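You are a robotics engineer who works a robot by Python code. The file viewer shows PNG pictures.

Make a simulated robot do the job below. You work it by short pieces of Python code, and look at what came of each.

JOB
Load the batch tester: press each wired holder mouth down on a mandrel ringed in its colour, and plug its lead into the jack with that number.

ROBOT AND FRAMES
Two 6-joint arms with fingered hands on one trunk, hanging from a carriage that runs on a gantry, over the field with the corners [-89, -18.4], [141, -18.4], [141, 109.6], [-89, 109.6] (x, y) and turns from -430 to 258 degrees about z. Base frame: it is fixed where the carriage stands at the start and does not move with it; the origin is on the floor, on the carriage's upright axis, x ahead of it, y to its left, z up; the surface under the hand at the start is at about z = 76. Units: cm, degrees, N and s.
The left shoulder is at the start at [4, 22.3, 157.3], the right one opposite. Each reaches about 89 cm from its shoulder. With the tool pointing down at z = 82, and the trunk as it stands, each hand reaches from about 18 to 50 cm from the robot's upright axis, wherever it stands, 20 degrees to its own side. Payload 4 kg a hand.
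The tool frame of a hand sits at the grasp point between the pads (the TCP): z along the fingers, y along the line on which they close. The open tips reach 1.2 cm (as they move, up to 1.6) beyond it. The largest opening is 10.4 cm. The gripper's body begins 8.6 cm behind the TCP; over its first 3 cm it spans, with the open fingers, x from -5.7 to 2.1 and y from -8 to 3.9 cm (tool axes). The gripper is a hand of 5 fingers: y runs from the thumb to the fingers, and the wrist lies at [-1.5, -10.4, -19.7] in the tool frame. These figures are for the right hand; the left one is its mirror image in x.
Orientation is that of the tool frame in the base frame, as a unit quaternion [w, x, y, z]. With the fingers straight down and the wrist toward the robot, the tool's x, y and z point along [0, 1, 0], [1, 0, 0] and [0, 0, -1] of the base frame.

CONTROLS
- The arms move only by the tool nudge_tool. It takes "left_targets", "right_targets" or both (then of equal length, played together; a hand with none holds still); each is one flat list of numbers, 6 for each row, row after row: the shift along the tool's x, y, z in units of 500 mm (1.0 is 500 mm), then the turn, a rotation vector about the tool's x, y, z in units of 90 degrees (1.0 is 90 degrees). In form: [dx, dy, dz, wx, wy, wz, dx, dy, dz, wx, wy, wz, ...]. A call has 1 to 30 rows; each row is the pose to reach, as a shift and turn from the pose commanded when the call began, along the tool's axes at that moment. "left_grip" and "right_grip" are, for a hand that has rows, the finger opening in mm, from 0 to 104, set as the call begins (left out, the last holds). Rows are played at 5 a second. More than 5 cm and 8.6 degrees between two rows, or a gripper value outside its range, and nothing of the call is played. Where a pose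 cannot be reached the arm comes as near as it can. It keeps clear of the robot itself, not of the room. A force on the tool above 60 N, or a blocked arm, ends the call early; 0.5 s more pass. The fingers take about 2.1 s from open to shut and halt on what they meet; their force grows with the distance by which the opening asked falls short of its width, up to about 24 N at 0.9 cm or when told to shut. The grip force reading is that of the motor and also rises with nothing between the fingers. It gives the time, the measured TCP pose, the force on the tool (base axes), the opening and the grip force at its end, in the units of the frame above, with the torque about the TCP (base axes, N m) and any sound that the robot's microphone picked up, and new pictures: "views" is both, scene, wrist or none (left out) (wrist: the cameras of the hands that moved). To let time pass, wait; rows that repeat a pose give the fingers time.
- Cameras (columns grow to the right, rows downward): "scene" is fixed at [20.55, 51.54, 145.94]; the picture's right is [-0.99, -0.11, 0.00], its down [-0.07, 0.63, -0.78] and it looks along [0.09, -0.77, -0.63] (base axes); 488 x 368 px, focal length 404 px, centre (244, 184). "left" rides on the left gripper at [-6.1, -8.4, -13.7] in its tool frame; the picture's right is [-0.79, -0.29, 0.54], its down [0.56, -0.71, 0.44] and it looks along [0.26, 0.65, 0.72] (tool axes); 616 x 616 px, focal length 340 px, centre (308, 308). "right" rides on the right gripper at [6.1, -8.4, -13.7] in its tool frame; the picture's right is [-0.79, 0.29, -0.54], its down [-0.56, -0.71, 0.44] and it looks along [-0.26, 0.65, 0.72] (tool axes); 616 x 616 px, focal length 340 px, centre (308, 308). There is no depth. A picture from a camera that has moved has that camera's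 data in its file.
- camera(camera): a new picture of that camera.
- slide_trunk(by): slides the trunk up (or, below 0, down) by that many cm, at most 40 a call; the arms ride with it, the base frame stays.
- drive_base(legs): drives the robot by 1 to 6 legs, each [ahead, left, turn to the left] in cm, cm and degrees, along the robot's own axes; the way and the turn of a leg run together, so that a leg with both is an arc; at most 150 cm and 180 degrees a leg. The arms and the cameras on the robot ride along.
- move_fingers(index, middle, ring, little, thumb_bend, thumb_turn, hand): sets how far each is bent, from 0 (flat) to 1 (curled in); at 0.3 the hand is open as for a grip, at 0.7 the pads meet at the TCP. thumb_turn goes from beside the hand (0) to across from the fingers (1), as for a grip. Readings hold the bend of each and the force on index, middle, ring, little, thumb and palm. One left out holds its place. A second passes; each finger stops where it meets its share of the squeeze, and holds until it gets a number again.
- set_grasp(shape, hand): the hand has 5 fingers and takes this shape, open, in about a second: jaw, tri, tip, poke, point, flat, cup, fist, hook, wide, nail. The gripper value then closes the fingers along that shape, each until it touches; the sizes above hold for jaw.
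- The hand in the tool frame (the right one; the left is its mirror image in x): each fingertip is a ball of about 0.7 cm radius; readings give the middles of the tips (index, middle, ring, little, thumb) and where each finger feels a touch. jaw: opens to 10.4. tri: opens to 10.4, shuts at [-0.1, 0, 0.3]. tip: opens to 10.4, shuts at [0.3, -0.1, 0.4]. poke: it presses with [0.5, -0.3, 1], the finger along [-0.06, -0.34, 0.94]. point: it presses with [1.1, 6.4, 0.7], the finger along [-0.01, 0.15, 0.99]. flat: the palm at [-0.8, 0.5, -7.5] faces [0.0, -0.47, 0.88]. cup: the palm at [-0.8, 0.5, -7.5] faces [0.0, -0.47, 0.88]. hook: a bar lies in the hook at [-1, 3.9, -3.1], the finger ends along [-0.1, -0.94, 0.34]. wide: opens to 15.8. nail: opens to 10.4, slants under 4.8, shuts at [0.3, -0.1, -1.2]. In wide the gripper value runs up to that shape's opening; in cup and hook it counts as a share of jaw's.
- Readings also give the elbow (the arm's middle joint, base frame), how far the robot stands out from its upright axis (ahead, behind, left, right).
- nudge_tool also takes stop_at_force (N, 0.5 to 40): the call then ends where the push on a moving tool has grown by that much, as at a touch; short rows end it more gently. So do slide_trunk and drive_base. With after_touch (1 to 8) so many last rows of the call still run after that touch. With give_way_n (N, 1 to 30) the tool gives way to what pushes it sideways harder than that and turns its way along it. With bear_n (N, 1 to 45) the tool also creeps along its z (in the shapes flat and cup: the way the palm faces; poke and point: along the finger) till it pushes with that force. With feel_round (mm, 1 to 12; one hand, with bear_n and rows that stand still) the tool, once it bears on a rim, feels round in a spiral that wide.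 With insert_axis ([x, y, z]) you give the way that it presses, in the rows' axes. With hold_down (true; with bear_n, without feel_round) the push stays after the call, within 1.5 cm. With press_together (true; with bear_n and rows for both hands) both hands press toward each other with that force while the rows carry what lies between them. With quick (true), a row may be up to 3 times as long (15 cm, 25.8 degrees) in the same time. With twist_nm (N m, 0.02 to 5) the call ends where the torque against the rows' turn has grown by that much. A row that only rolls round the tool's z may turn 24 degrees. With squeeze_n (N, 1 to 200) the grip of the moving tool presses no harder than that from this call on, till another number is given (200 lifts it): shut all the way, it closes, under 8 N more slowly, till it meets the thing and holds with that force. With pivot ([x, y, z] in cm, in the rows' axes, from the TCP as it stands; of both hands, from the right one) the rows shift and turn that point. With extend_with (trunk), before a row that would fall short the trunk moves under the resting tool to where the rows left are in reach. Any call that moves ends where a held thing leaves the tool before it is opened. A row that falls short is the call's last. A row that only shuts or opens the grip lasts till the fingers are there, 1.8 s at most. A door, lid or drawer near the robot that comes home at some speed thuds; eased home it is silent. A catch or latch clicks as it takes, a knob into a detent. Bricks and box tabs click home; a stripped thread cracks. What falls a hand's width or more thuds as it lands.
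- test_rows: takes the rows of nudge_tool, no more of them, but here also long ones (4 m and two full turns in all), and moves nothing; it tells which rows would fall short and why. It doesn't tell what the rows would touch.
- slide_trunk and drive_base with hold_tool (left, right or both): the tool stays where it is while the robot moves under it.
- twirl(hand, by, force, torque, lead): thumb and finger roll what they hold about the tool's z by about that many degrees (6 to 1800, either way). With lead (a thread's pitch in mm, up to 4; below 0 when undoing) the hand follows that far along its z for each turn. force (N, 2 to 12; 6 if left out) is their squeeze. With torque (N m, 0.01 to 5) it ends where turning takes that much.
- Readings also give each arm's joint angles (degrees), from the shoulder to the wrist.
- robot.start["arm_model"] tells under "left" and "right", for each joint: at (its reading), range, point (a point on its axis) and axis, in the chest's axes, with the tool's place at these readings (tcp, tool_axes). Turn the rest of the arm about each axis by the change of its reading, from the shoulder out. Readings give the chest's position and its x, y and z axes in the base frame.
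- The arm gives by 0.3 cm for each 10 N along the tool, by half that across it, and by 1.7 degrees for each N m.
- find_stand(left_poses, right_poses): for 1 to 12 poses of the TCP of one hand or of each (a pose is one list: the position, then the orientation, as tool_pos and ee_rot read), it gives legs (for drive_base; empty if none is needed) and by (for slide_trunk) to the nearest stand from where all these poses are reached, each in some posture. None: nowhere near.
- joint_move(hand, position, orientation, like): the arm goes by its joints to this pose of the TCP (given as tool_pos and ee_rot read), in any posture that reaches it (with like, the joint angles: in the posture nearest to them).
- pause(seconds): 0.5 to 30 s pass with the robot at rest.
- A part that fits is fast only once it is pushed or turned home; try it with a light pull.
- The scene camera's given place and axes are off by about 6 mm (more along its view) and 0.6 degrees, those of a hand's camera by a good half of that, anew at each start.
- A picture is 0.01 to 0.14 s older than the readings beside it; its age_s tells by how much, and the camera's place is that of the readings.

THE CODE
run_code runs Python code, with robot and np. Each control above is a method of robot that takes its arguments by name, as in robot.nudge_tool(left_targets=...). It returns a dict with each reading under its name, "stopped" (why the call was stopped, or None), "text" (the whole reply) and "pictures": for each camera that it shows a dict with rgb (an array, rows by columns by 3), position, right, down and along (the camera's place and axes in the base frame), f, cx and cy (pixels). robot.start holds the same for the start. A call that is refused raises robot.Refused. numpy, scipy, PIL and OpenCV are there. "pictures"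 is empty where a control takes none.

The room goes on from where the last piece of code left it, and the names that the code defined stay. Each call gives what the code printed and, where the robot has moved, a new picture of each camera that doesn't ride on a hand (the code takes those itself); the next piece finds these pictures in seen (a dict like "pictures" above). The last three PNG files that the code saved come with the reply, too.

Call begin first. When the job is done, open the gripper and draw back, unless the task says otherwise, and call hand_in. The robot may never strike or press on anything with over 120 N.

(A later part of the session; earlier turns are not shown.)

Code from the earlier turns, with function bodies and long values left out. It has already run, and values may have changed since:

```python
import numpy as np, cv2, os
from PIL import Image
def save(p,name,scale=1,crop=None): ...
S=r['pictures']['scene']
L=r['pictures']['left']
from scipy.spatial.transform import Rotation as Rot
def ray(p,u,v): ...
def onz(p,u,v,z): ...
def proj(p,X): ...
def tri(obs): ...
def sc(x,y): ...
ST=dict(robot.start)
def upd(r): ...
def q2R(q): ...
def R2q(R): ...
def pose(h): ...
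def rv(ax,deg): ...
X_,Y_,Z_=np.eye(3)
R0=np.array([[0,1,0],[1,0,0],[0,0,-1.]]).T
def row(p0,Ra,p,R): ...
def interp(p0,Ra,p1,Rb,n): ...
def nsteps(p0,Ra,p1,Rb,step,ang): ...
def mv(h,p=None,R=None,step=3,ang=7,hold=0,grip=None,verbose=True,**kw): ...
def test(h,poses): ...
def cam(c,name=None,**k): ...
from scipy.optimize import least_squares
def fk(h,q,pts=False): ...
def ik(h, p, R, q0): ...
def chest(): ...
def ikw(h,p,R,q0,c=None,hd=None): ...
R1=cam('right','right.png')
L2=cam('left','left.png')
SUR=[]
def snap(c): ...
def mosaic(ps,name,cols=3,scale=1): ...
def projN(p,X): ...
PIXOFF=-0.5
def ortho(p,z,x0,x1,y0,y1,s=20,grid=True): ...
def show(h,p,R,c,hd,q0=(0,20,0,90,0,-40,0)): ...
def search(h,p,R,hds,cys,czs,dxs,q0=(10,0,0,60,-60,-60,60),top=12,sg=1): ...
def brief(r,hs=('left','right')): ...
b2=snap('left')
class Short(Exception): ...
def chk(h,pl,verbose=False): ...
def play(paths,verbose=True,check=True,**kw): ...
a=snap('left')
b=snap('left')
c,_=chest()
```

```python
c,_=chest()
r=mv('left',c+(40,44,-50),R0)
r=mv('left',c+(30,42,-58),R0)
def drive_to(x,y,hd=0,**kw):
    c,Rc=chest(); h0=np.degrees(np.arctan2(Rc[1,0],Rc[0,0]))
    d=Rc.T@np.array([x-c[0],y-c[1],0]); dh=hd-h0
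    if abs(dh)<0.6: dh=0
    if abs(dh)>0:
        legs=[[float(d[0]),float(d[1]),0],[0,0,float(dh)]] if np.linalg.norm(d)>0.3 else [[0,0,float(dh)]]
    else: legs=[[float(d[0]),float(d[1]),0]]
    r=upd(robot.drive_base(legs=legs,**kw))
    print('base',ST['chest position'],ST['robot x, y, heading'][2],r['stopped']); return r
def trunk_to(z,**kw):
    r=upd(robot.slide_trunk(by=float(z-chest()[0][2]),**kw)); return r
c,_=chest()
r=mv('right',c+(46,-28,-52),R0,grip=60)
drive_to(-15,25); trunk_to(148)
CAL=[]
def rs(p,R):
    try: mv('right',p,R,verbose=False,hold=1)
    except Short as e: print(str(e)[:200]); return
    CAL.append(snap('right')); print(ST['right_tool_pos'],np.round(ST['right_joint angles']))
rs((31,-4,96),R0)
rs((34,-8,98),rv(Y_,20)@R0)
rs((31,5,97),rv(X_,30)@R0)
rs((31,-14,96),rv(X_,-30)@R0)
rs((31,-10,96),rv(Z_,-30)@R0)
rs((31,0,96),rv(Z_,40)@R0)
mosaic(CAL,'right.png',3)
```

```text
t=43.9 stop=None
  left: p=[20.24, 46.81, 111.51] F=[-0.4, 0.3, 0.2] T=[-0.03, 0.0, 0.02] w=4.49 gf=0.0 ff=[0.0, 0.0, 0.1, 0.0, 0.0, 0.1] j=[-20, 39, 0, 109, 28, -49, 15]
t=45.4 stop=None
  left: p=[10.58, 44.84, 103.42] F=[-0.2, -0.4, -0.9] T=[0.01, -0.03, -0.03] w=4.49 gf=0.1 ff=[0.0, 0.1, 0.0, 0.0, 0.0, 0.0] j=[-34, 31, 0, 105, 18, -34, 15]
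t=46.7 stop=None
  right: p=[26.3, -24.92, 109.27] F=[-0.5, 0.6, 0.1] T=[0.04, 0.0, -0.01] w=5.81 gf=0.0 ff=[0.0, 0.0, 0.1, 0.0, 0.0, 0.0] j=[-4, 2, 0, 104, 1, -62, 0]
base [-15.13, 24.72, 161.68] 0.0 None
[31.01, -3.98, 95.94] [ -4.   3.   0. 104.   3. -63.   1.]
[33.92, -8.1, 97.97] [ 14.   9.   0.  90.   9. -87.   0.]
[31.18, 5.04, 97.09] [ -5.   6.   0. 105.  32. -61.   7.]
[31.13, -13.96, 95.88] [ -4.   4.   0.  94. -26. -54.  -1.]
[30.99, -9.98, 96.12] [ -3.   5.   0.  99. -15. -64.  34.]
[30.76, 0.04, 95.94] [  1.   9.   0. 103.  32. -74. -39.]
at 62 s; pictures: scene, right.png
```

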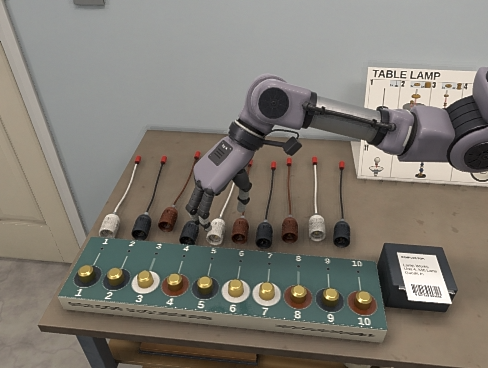

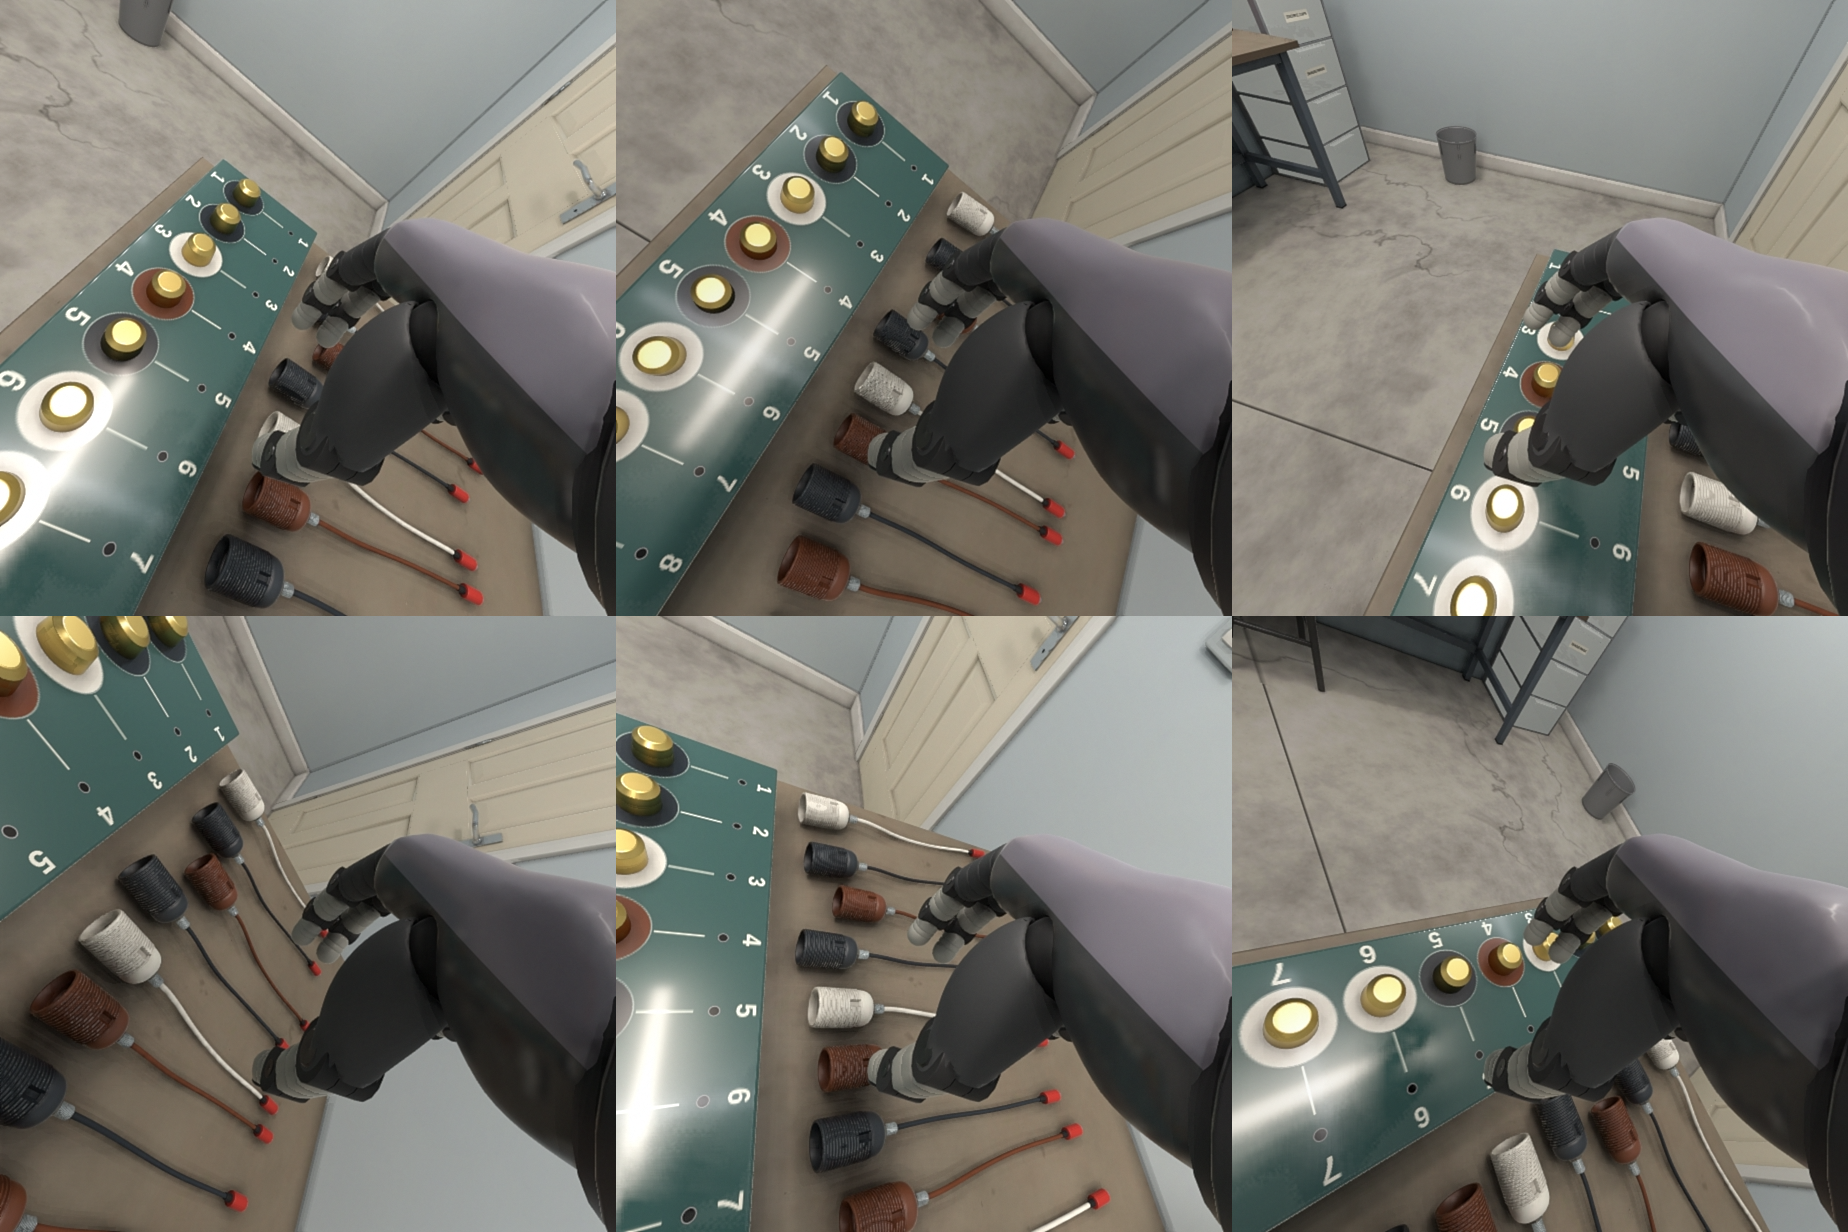

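```python
def patch(p,z,cx,cy,hw,s=30):
    xs=cx+np.arange(-int(hw*s),int(hw*s)+1)/s; ys=cy-np.arange(-int(hw*s),int(hw*s)+1)/s
    XX,YY=np.meshgrid(xs,ys); uv=projN(p,np.stack([XX,YY,np.full_like(XX,z)],-1)).astype(np.float32)+PIXOFF
    ok=(uv.min()>-8)&(uv.max()<624)
    return cv2.remap(np.asarray(p['rgb']).astype(np.uint8),uv[...,0],uv[...,1],cv2.INTER_CUBIC,borderMode=cv2.BORDER_REPLICATE),ok
yy,xx=np.mgrid[-18:19,-18:19]/30; rr=np.hypot(xx,yy)
JT=cv2.GaussianBlur(np.where(rr<0.31,0.,np.where(rr<0.41,1.3,1.0)).astype(np.float32),(0,0),1.5)
def match(im,T):
    g=im.astype(np.float32)[...,1]; m=cv2.matchTemplate(g,T,cv2.TM_CCOEFF_NORMED); _,sc_,_,l=cv2.minMaxLoc(m)
    return sc_,(l[0]-(m.shape[1]-1)/2)/30,-(l[1]-(m.shape[0]-1)/2)/30
def findjack(p,X,hw=1.3):
    im,ok=patch(p,X[2],X[0],X[1],hw)
    if not ok or (np.array(X)-p['position'])@p['along']<3: return None
    s,dx,dy=match(im,JT)
    return s,np.array([X[0]+dx,X[1]+dy,X[2]])
J=[np.array([57.78-6*i,-2.48+0.032*i,81.2]) for i in range(10)]
L['c']='left';L2['c']='left';R1['c']='right'
views=[s[0] for s in SUR]+[L,L2]+CAL+[s[1] for s in SUR]
# numerals templates (front) from the left survey
NT={}
for i in range(10):
    p=min([s[0] for s in SUR],key=lambda p:abs(p['position'][0]+8-J[i][0]))
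    im,ok=patch(p,81.2,J[i][0],J[i][1]+11.4,1.0); NT[i]=im.astype(np.float32)[...,1]
OBS=[]
for vi,p in enumerate(views):
    n=0;m=0
    for i in range(10):
        f=findjack(p,J[i])
        if f and f[0]>0.8 and np.linalg.norm(J[i]-p['position'])<45: OBS.append((vi,i,projN(p,f[1])));n+=1
        X=J[i]+[0,11.4,0]; im,ok=patch(p,81.2,X[0],X[1],1.7)
        if ok and np.linalg.norm(X-p['position'])<42 and (X-p['position'])@p['along']>3:
            s,dx,dy=match(im,NT[i])
            if s>0.85: OBS.append((vi,10+i,projN(p,X+[dx,dy,0])));m+=1
    print(vi,p['c'],n,m,end='; ')
def corr(p,k):
    A=np.array([p['right'],p['down'],p['along']]).T
    B=A@Rot.from_rotvec(np.radians(k[3:6])).as_matrix()
    q=dict(p); q['position']=np.array(p['position'])+A@k[:3]; q['right'],q['down'],q['along']=B.T; return q
def unpack(x):
    K={'left':x[0:6],'right':x[6:12]}; x0,y0,z,th,pitch=x[12:17]
    P=[np.array([x0-pitch*i*np.cos(th),y0-pitch*i*np.sin(th),z]) for i in range(10)]+[np.array([*x[17+2*i:19+2*i],z]) for i in range(10)]
    return K,P
def res(x):
    K,P=unpack(x); V=[corr(p,K[p['c']]) for p in views]
    return np.r_[np.concatenate([projN(V[vi],P[i])-uv for vi,i,uv in OBS]),x[:12]/0.35*0.7]
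x0=np.r_[np.zeros(12),57.78,-2.48,81.2,-0.005,6,np.concatenate([J[i][:2]+[0,11.4] for i in range(10)])]
s=least_squares(res,x0,loss='soft_l1',f_scale=1.0)
K,P=unpack(s.x); print('\n',K,s.x[12:17]*[1,1,1,57.3,1],'rms',np.sqrt(np.mean(res(s.x)[:-12]**2)),'before',np.sqrt(np.mean(res(x0)[:-12]**2)))
C=np.linalg.inv(s.jac.T@s.jac); print(np.sqrt(np.diag(C))[:17]*0.7)
e=res(s.x)[:-12].reshape(-1,2)
for vi in range(len(views)):
    k=[j for j,o in enumerate(OBS) if o[0]==vi]
    if k: print(vi,len(k),e[k].mean(0),e[k].std(0))
```

```text
0 left 2 3; 1 left 4 5; 2 left 5 6; 3 left 5 6; 4 left 4 5; 5 left 1 1; 6 left 3 3; 7 right 6 4; 8 right 3 4; 9 right 1 4; 10 right 2 0; 11 right 5 0; 12 right 2 4; 13 right 0 0; 14 right 0 0; 15 right 0 0; 16 right 0 0; 17 right 0 0; 
 {'left': array([-0.24,  0.01,  0.05, -0.  ,  0.02, -0.18]), 'right': array([ 0.33, -0.01, -0.71,  0.08,  0.11,  0.33])} [57.89 -2.32 81.27 -0.35  6.  ] rms 0.6306538311727423 before 2.1618215299618746
[0.08 0.08 0.06 0.11 0.12 0.09 0.12 0.09 0.05 0.14 0.18 0.1  0.04 0.04 0.06 0.   0.01]
0 5 [ 0.69 -0.59] [0.07 0.04]
1 9 [-0.26  0.41] [0.09 0.13]
2 11 [0.1  0.37] [0.21 0.2 ]
3 11 [-0.4  -0.18] [0.26 0.39]
4 9 [ 0.08 -0.23] [0.2  0.22]
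5 2 [-0.34 -0.21] [0.26 0.43]
6 6 [ 0.36 -0.19] [0.14 0.16]
7 10 [-0.83 -0.56] [0.32 0.22]
8 7 [ 1.35 -0.02] [0.84 0.29]
9 5 [0.16 0.58] [0.33 0.23]
10 2 [2.68 1.3 ] [0.23 0.15]
11 5 [-0.34  0.1 ] [0.39 0.09]
12 6 [-0.14 -0.13] [0.18 0.39]
at 62 s; pictures: none, as the robot has not moved
```

```python
KC=dict(K); KC['scene']=np.zeros(6)
J=[P[i].copy() for i in range(10)]; ZT=J[0][2]; TH=s.x[15]
M=[j+7.4*np.array([-np.sin(TH),np.cos(TH),0]) for j in J]
def fix(p):
    if p.get('fixed'): return p
    q=corr(p,KC[p['c']]); q['fixed']=True; return q
def snap(c):
    p=cam(c); p['tool']=pose(c) if c!='scene' else None; p['c']=c; p['raw']=dict(p); return fix(p)
def circ(c,a,r,n=40):
    a=np.array(a,float);a/=np.linalg.norm(a); u=np.cross(a,[1,0,0] if abs(a[0])<.9 else [0,1,0]);u/=np.linalg.norm(u);v=np.cross(a,u)
    t=np.linspace(0,2*np.pi,n+1)[:,None]; return np.array(c)+r*(np.cos(t)*u+np.sin(t)*v)
def sil(p,c0,c1,r):
    a=np.array(c1,float)-c0;a/=np.linalg.norm(a); w=p['position']-c0; w=w-a*(w@a); D=np.linalg.norm(w); w/=D; n=np.cross(a,w)
    cs=r/D; sn=np.sqrt(max(0,1-cs*cs))
    return [np.array([c0+r*(cs*w+sg*sn*n),c1+r*(cs*w+sg*sn*n)]) for sg in(1,-1)]
def view(p,center,hw,k,lines=(),pts=(),ticks=True):
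    # crop about a 3D point or a pixel, magnified k times; tick labels are pixels of the original
    uv=proj(p,center) if len(center)==3 else np.array(center,float)
    u0,v0=int(uv[0]-hw),int(uv[1]-hw)
    Mx=np.array([[k,0,(0.5-u0)*k-0.5],[0,k,(0.5-v0)*k-0.5]],float)
    im=cv2.warpAffine(np.asarray(p['rgb']).astype(np.uint8),Mx,(int(2*hw*k),int(2*hw*k)),flags=cv2.INTER_CUBIC)
    im=np.ascontiguousarray((255*(im/255.)**0.75).astype(np.uint8))
    for ln in lines:
        col=(0,255,0)
        if isinstance(ln,tuple): ln,col=ln
        q=(projN(p,ln)-[u0,v0])*k-0.5; cv2.polylines(im,[np.round(q*16).astype(np.int32)],False,col,1,cv2.LINE_AA,4)
    for X in pts:
        q=(proj(p,X)-[u0,v0])*k; cv2.drawMarker(im,(int(q[0]),int(q[1])),(0,255,255),cv2.MARKER_CROSS,9,1)
    if ticks:
        st=10 if hw<=70 else (20 if hw<160 else 50)
        for u in range(-(-u0//st)*st,u0+2*hw,st):
            x=int((u-u0)*k); cv2.line(im,(x,0),(x,6),(255,255,0),1); cv2.putText(im,str(u),(x-12,18),0,0.38,(255,255,0),1)
        for v in range(-(-v0//st)*st,v0+2*hw,st):
            y=int((v-v0)*k); cv2.line(im,(0,y),(6,y),(255,255,0),1); cv2.putText(im,str(v),(8,y+4),0,0.38,(255,255,0),1)
    return im
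def mand(i,h=2.6,r=1.42):
    m=M[i]; return [circ(m,Z_,2.72),circ(m,Z_,r),circ(m+[0,0,h-0.5],Z_,r),circ(m+[0,0,h],Z_,1.0),circ(J[i],Z_,0.35)]
CALf=[fix(p) for p in CAL]; SL=[fix(s_[0]) for s_ in SUR]; SR=[fix(s_[1]) for s_ in SUR]
mosaic([view(p,M[i]+[0,-1,1],70,4.5,mand(i)) for p,i in((CALf[0],3),(CALf[0],5),(CALf[1],2),(CALf[5],5),(SL[3],5),(CALf[4],1))],'o1.png',3)
ims=[ortho(p,78.1,*b,25) for p,b in((SR[1],(42,66,-24,-6)),(CALf[4],(26,50,-24,-6)),(CALf[1],(14,38,-24,-6)),(SR[4],(2,26,-24,-6)),(SL[2],(42,66,-24,-6)),(SR[2],(26,50,-24,-6)))]
mosaic(ims,'o2.png',3)
```

```text
at 62 s; pictures: o1.png, o2.png
```

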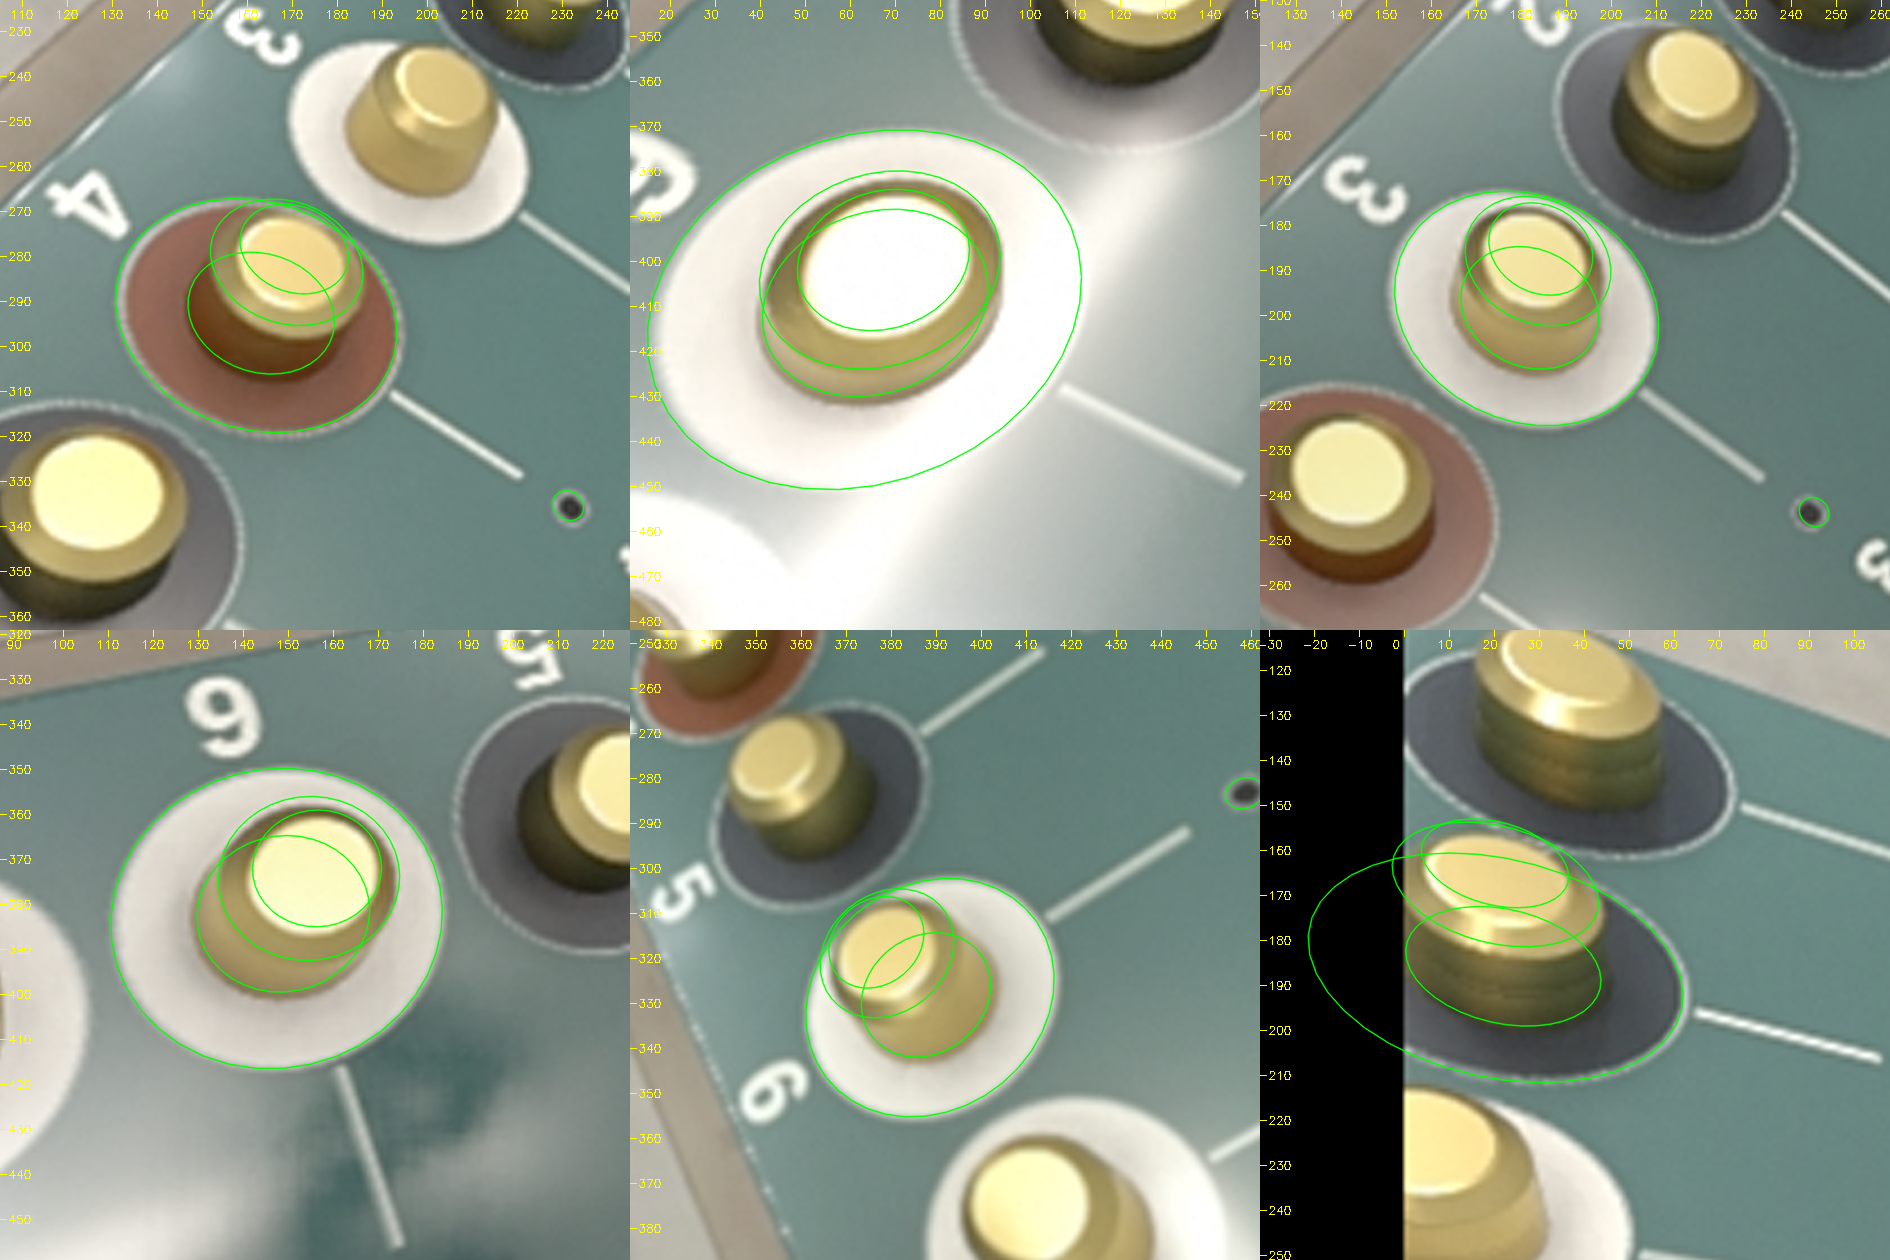

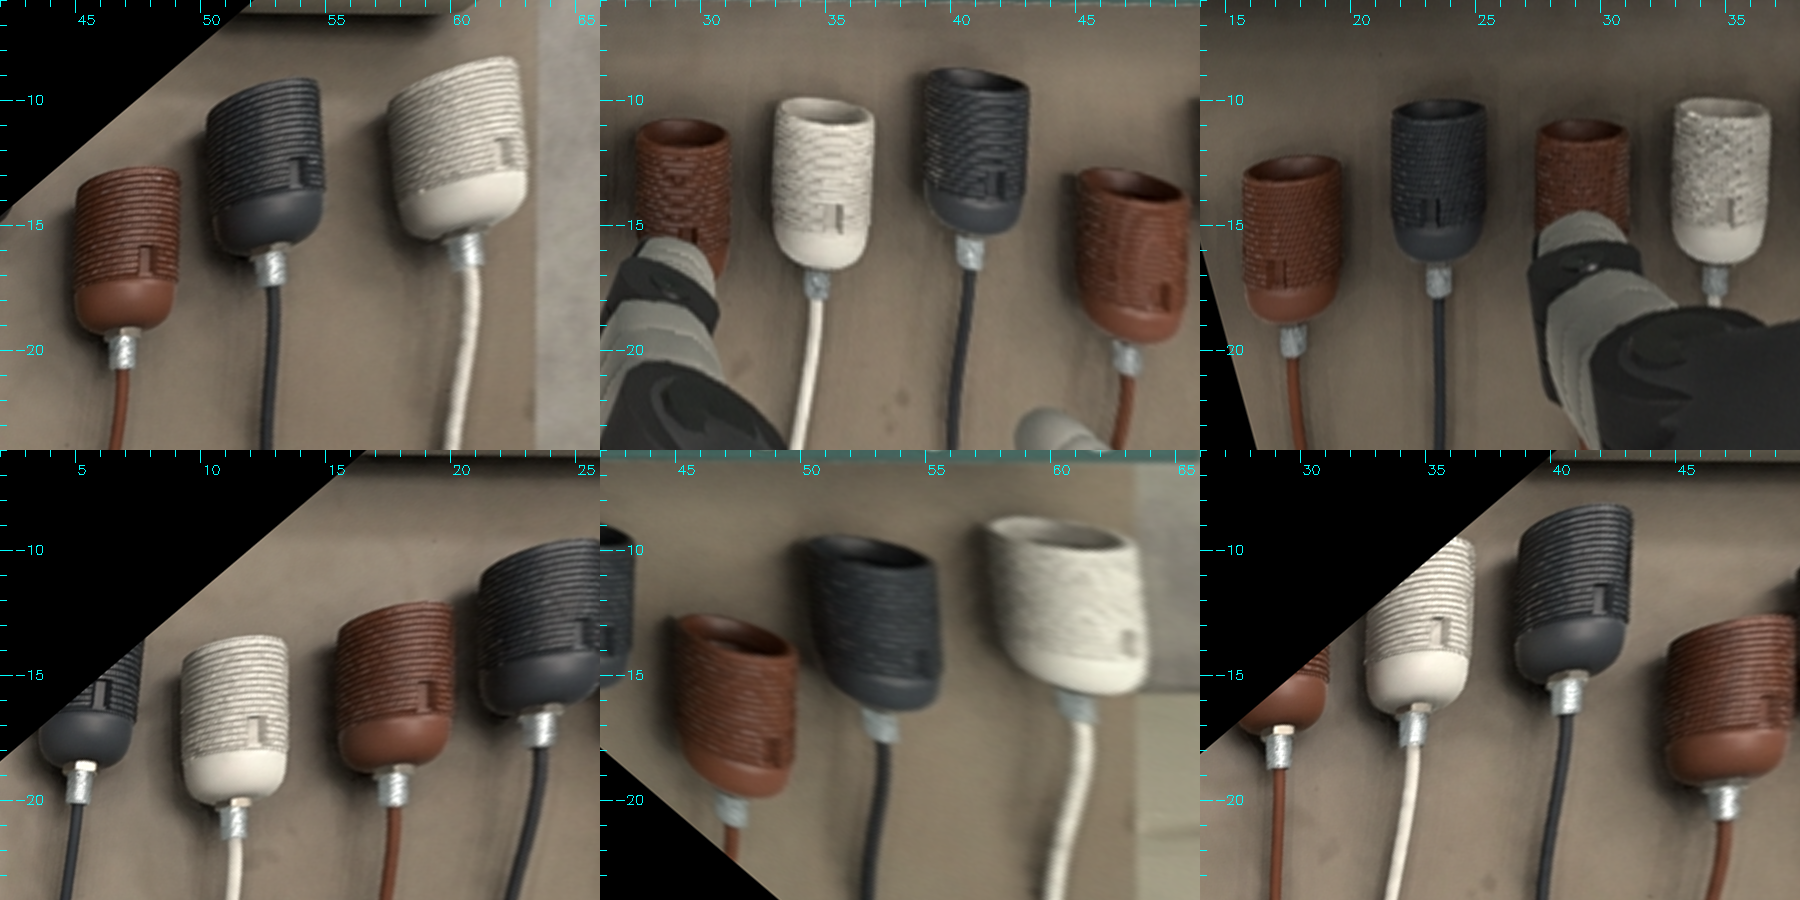

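```python
ZH=78.25
H={1:(60.25,-9.3),2:(52.6,-9.9),3:(47.0,-13.3),4:(40.9,-9.2),5:(34.8,-10.4),6:(29.2,-11.2),7:(23.5,-10.4),8:(17.6,-12.7),9:(11.35,-13.9),10:(5.3,-12.6)}
AL=15
Rpk=rv(X_,AL)@R0
def Rpl(yaw): return rv(Z_,yaw)@rv(X_,-90)@Rpk
def holder(p,m,a):
    # m mouth centre, a unit axis from mouth to cap
    m=np.array(m,float);a=np.array(a,float)
    return [circ(m,a,1.95),circ(m+4.1*a,a,1.95),circ(m+7.55*a,a,0.52)]+sil(p,m,m+4.5*a,1.95)+sil(p,m+6*a,m+7.55*a,0.52)
for c,p,R in(((8,22,140),(52.6,-12.9,78.6),Rpk),((8,22,140),(52.6,-14,90),Rpk),((8,22,140),(52.6,-18,96),rv(X_,-45)@Rpk),((8,22,140),(52.6,-20,100),Rpl(0)),((5,45,140),(57.9,5,100),Rpl(20)),((5,45,140),(57.9,5,84.3),Rpl(20)),((5,45,135),(57.9,5,84.3),Rpl(20)),((5,45,135),(57.9,5,84.3),Rpl(0))):
    show('right',p,R,c,0,q0=(0,20,0,90,-40,-40,0))
c,_=chest()
r=mv('right',c+(44,-35,-52),Rpk,grip=48)
drive_to(8,22); trunk_to(140)
r=mv('right',(52.7,-12.9,86),Rpk,hold=1)
p=snap('right')
def hl(p,ks): return sum([holder(p,(*H[k],ZH),-Y_) for k in ks],[])
Image.fromarray(view(p,(308,308),300,1.8,hl(p,(1,2,3,4)))).save('right.png')
```

```text
right c [  8  22 140] 0 q [ -4.  19.   0.  84.  38. -44.  -6.] e 0.0 elbow [ 12.81 -11.5  107.33] wrist [ 42.15 -19.45  97.27]
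right c [  8  22 140] 0 q [ -9.  29.   0. 105.  38. -56.  10.] e 0.0 elbow [ 10.35 -16.99 109.8 ] wrist [ 42.15 -20.55 108.67]
right c [  8  22 140] 0 q [ -5.   8.   0. 110. -20. -68.  -6.] e 0.0 elbow [ 12.08  -4.93 105.77] wrist [ 42.15  -9.43 113.84]
right c [  8  22 140] 0 q [ -6.  -0.   0.  93. -78. -52.   5.] e 0.0 elbow [ 11.13  -0.02 105.47] wrist [ 42.15  -1.33 106.55]
right c [  5  45 140] 0 q [ -2.   3.   0.  89. -71. -33.  -3.] e 0.0 elbow [ 10.68  20.94 105.54] wrist [ 41.69  18.97 106.55]
right c [  5  45 140] 0 q [   4.    7.    0.   52. -117.  -33.   55.] e 0.0 elbow [ 14.63  18.35 106.2 ] wrist [41.69 18.97 90.85]
right c [  5  45 135] 0 q [   0.    6.    0.   65. -102.  -30.   37.] e 0.0 elbow [ 12.27  18.84 100.83] wrist [41.69 18.97 90.85]
right c [  5  45 135] 0 q [ 11.  -0.   0.  53. -96. -51.  34.] e 0.0 elbow [ 18.38  22.88 101.75] wrist [47.45 23.67 90.85]
t=63.5 stop=None
  right: p=[29.04, -10.26, 95.87] F=[0.8, 1.2, -0.9] T=[0.02, 0.05, 0.02] w=4.81 gf=0.0 ff=[0.0, 0.1, 0.1, 0.0, 0.0, 0.0] j=[-9, 26, 0, 103, 36, -55, 8]
base [7.99, 22.02, 147.82] 0.2 None
t=67.8 stop=None
  right: p=[52.74, -13.04, 85.96] F=[0.0, -0.4, -0.7] T=[0.02, 0.0, -0.03] w=4.81 gf=0.1 ff=[0.1, 0.1, 0.1, 0.0, 0.1, 0.0] j=[-8, 24, 0, 99, 36, -53, 5]
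at 68 s; pictures: scene, right.png
```

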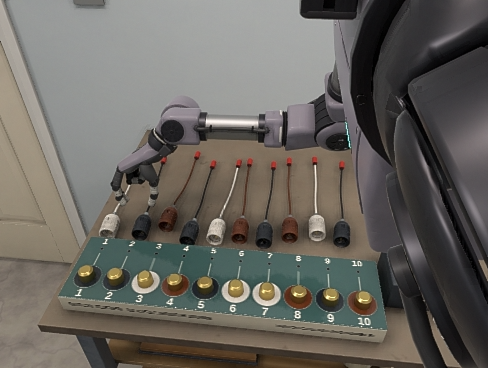

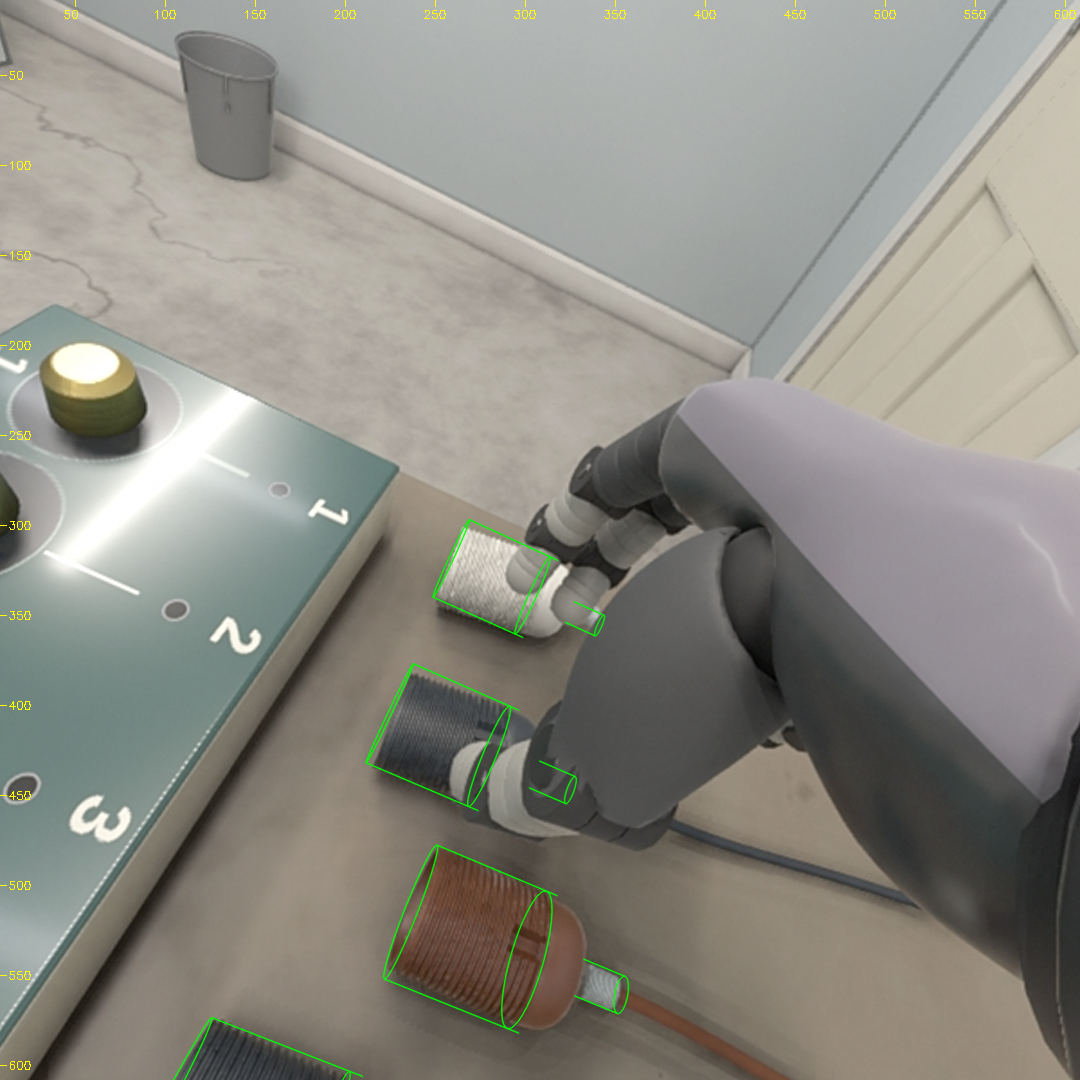

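```python
r=mv('right',(52.7,-13.05,81.5),Rpk)
r=mv('right',(52.7,-13.05,78.6),Rpk,step=0.6,hold=2,stop_at_force=5)
p1=snap('right')
if not r['stopped']:
    r=mv('right',hold=3,grip=0,squeeze_n=200)
    print(ST['right_fingertips']); 
p2=snap('right')
mosaic([view(p,(308,380),170,2.5,hl(p,(1,2,3))) for p in(p1,p2)],'right.png',2)
```

```text
t=68.6 stop=None
  right: p=[52.71, -13.04, 81.51] F=[-0.2, -0.3, 0.2] T=[0.04, 0.0, -0.02] w=4.86 gf=0.1 ff=[0.1, 0.0, 0.0, 0.0, 0.0, 0.0] j=[-6, 21, 0, 90, 38, -48, -2]
t=70.3 stop=None
  right: p=[52.64, -12.88, 78.63] F=[-0.17, -0.07, -0.34] T=[-0.01, 0.0, 0.0] w=4.86 gf=0.1 ff=[0.0, 0.0, 0.1, 0.0, 0.1, 0.0] j=[-4, 19, 0, 84, 39, -44, -7]
t=72.2 stop=None
  right: p=[52.75, -13.02, 78.69] F=[-0.12, 0.18, 1.06] T=[0.0, -0.02, -0.03] w=2.73 gf=23.9 ff=[10.5, 10.6, 0.0, 0.1, 22.3, 0.0] j=[-4, 19, 0, 84, 39, -44, -7]
  !! right_touch: [[0.72, 1.58, 0.49], [-1.13, 1.86, 0.53], None, None, [-0.05, -1.74, 0.37]]
[[0.63, 1.98, 0.4], [-1.0, 2.25, 0.41], [-2.74, -0.69, -6.32], [-4.24, -0.91, -6.81], [0.04, -2.42, 0.29]]
at 72 s; pictures: scene, right.png
```

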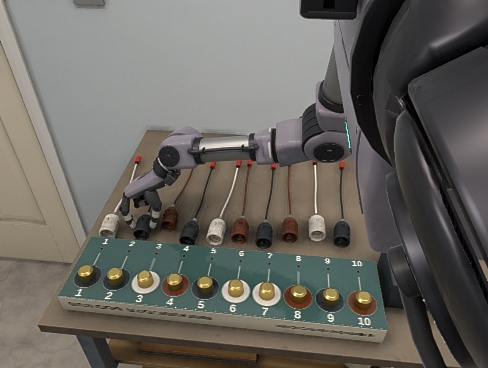

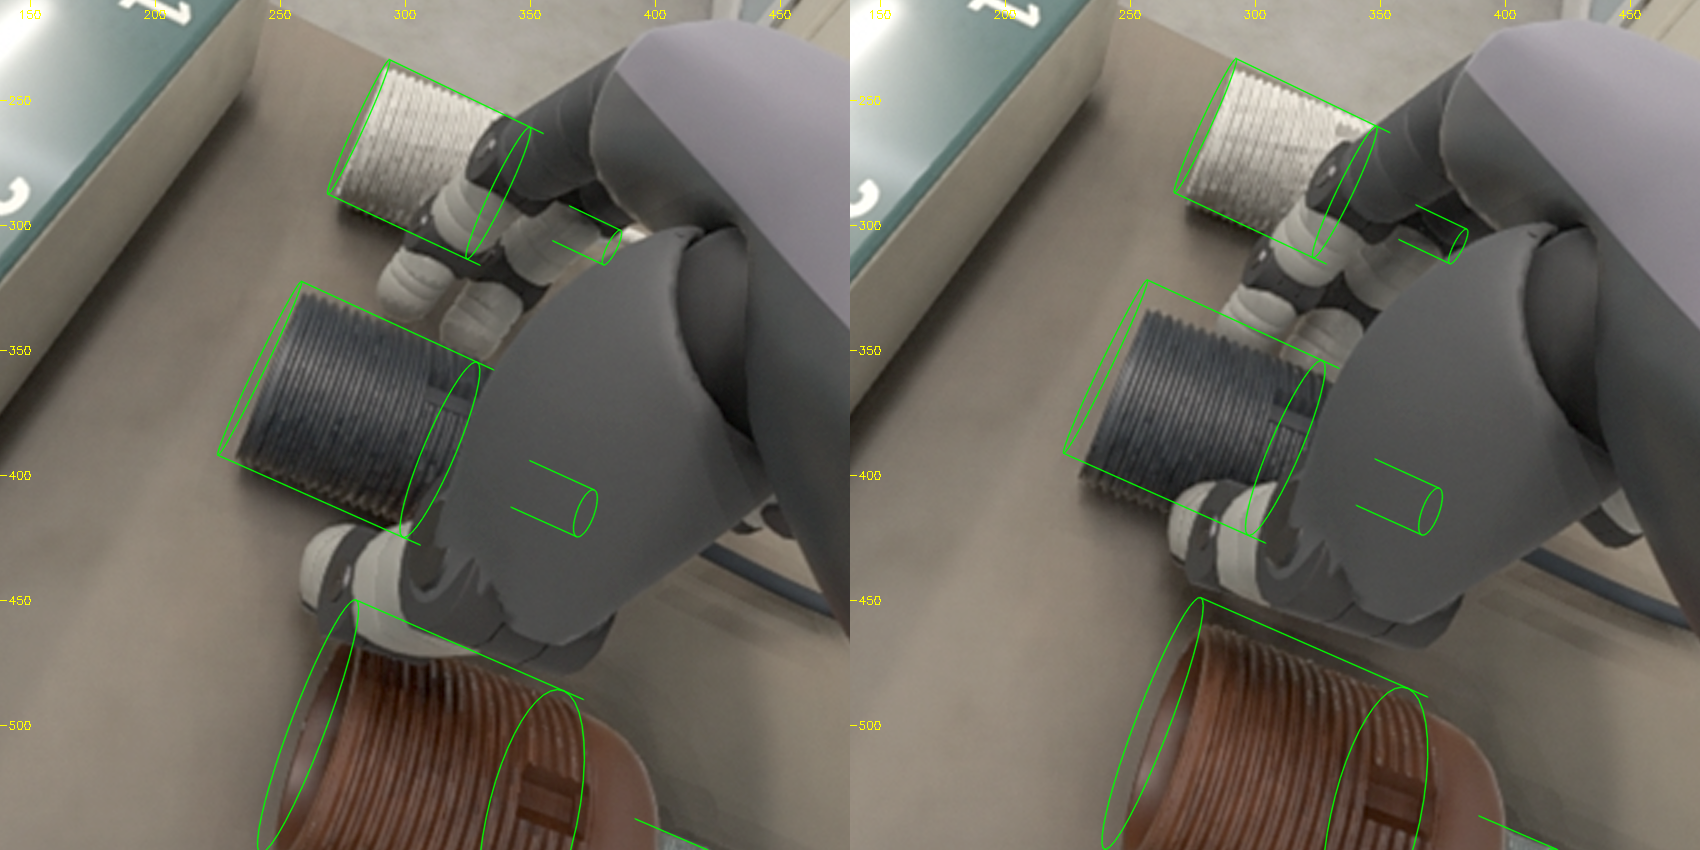

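```python
r=mv('right',(52.7,-13.5,86),Rpk,step=1.5)
r=mv('right',(52.7,-18,95),rv(X_,-45)@Rpk,step=2,ang=5)
a=snap('scene')
r=mv('right',(52.7,-20,100),Rpl(0),step=2,ang=5,hold=3)
print(ST['right_fingertips'],r.get('right_touch'))
b=snap('scene'); p=snap('right')
mosaic([view(q,(150,190),110,4) for q in(a,b)],'scene.png',2)
Image.fromarray(view(p,(308,308),300,1.8)).save('right.png')
```

```text
t=73.7 stop=None
  right: p=[52.43, -13.54, 85.89] F=[-1.5, 0.2, -0.8] T=[0.03, -0.01, 0.01] w=2.67 gf=24.1 ff=[10.5, 9.8, 0.0, 0.0, 21.1, 0.0] j=[-8, 25, 0, 99, 36, -52, 5]
  !! right_touch: [[0.68, 1.69, 0.49], [-1.11, 1.73, 0.51], None, None, [-0.02, -1.85, 0.36]]
t=76.2 stop=None
  right: p=[52.82, -17.94, 94.98] F=[0.7, -0.2, -0.1] T=[0.01, 0.04, 0.04] w=2.67 gf=24.2 ff=[10.8, 9.3, 0.0, 0.0, 20.6, 0.0] j=[-5, 7, 0, 109, -20, -65, -5]
  !! right_touch: [[0.75, 1.67, 0.5], [-1.09, 1.83, 0.44], None, None, [0.02, -1.84, 0.39]]
t=78.7 stop=None
  right: p=[52.79, -19.75, 100.02] F=[-0.2, -0.18, -0.33] T=[0.02, -0.04, 0.02] w=2.66 gf=24.0 ff=[10.5, 9.6, 0.0, 0.0, 20.4, 0.0] j=[-6, -1, 0, 93, -78, -52, 4]
  !! right_touch: [[0.7, 1.62, 0.46], [-1.13, 1.81, 0.43], None, None, [-0.09, -1.76, 0.35]]
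[[0.63, 1.98, 0.4], [-0.96, 2.16, 0.35], [-2.7, -0.54, -6.62], [-4.33, -0.89, -6.99], [0.04, -2.42, 0.29]] [[0.7, 1.62, 0.46], [-1.13, 1.81, 0.43], None, None, [-0.09, -1.76, 0.35]]
at 79 s; pictures: scene, scene.png, right.png
```

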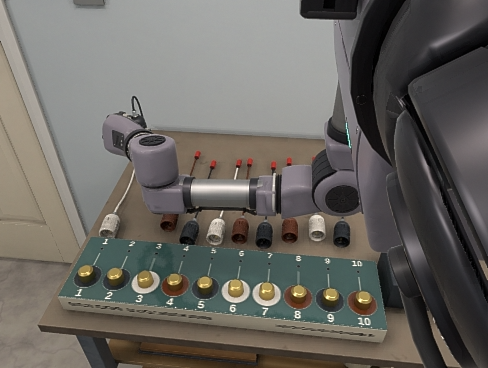

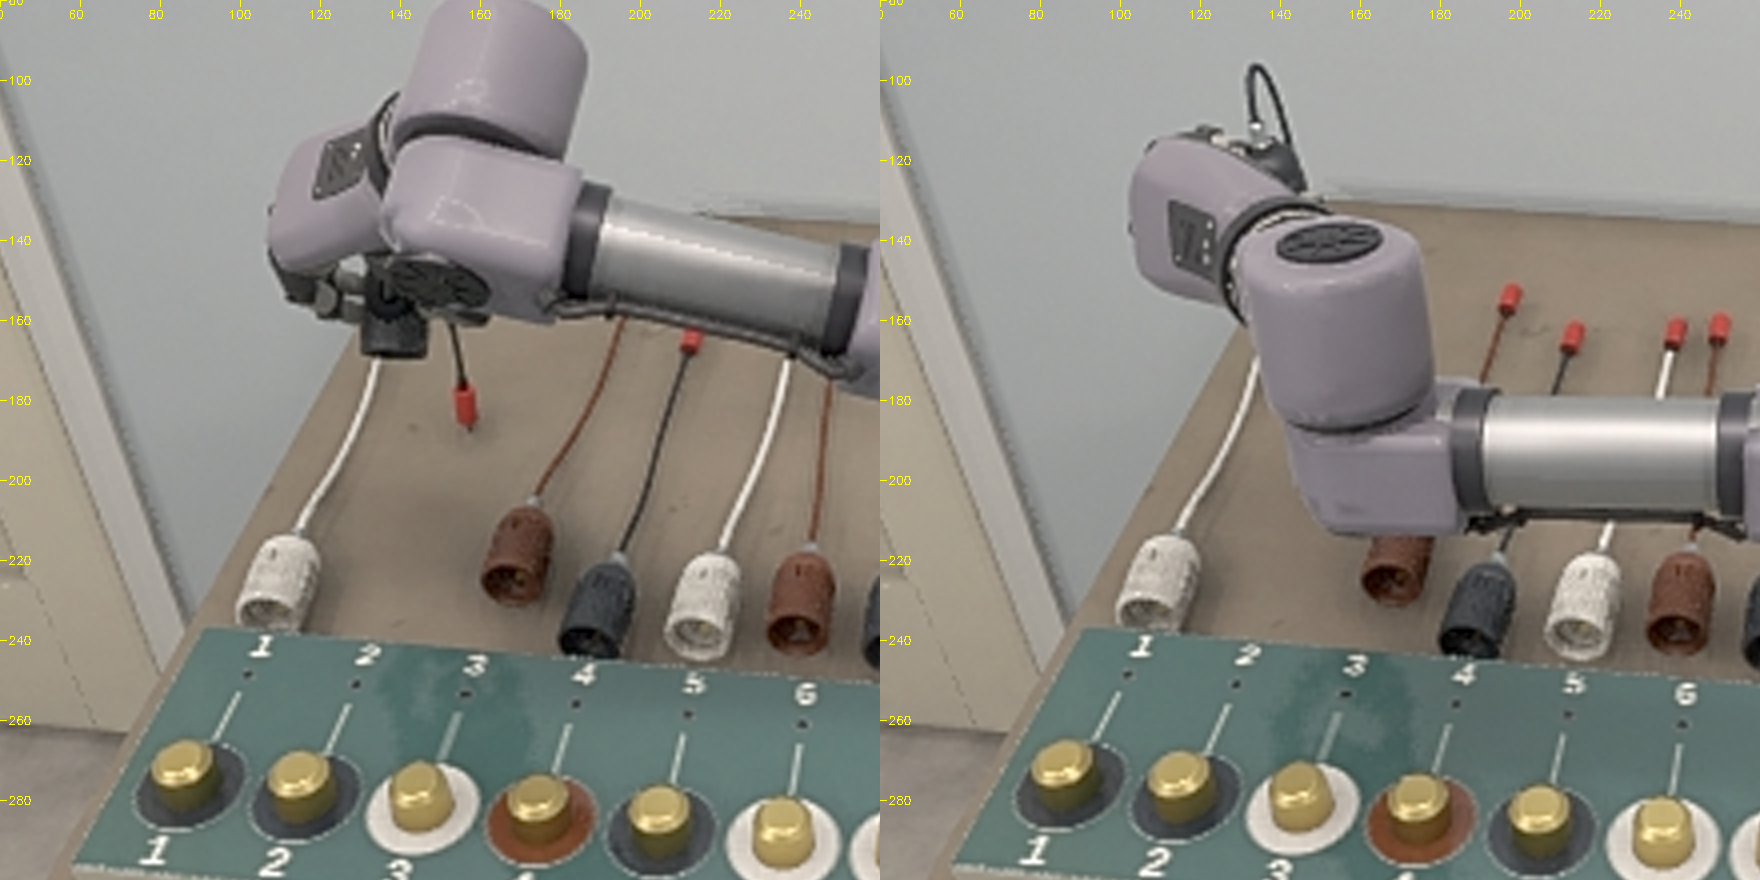

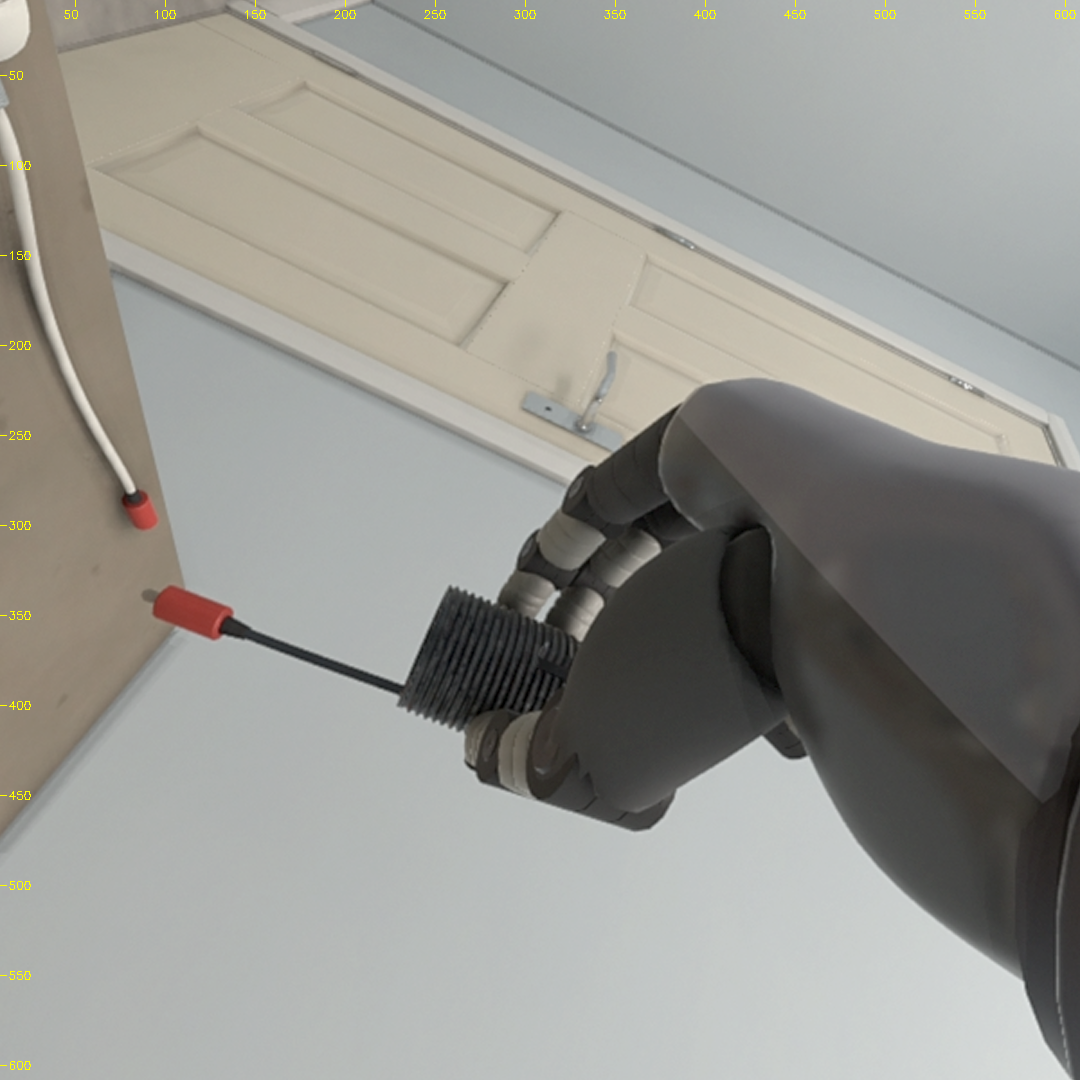

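```python
def t2w(pz,X): return pz[0]+pz[1]@np.array(X,float)
def w2t(pz,X): return pz[1].T@(np.array(X,float)-pz[0])
RH=1.9
def holder(p,m,a):
    m=np.array(m,float);a=np.array(a,float)
    return [circ(m,a,RH),circ(m+4.1*a,a,RH),circ(m+7.55*a,a,0.52)]+sil(p,m,m+4.5*a,RH)+sil(p,m+6*a,m+7.55*a,0.52)
aN=np.array([-np.cos(np.radians(AL)),0,-np.sin(np.radians(AL))])
mN=np.array([0,0,0.38])-2.85*aN
pH=p
Image.fromarray(view(p,(280,375),70,8,holder(p,t2w(p['tool'],mN),p['tool'][1]@aN))).save('right.png')
# camera place in the tool frame, as corrected
print(w2t(p['tool'],p['position']))
```

```text
[  6.03  -8.91 -14.25]
at 79 s; pictures: right.png
```

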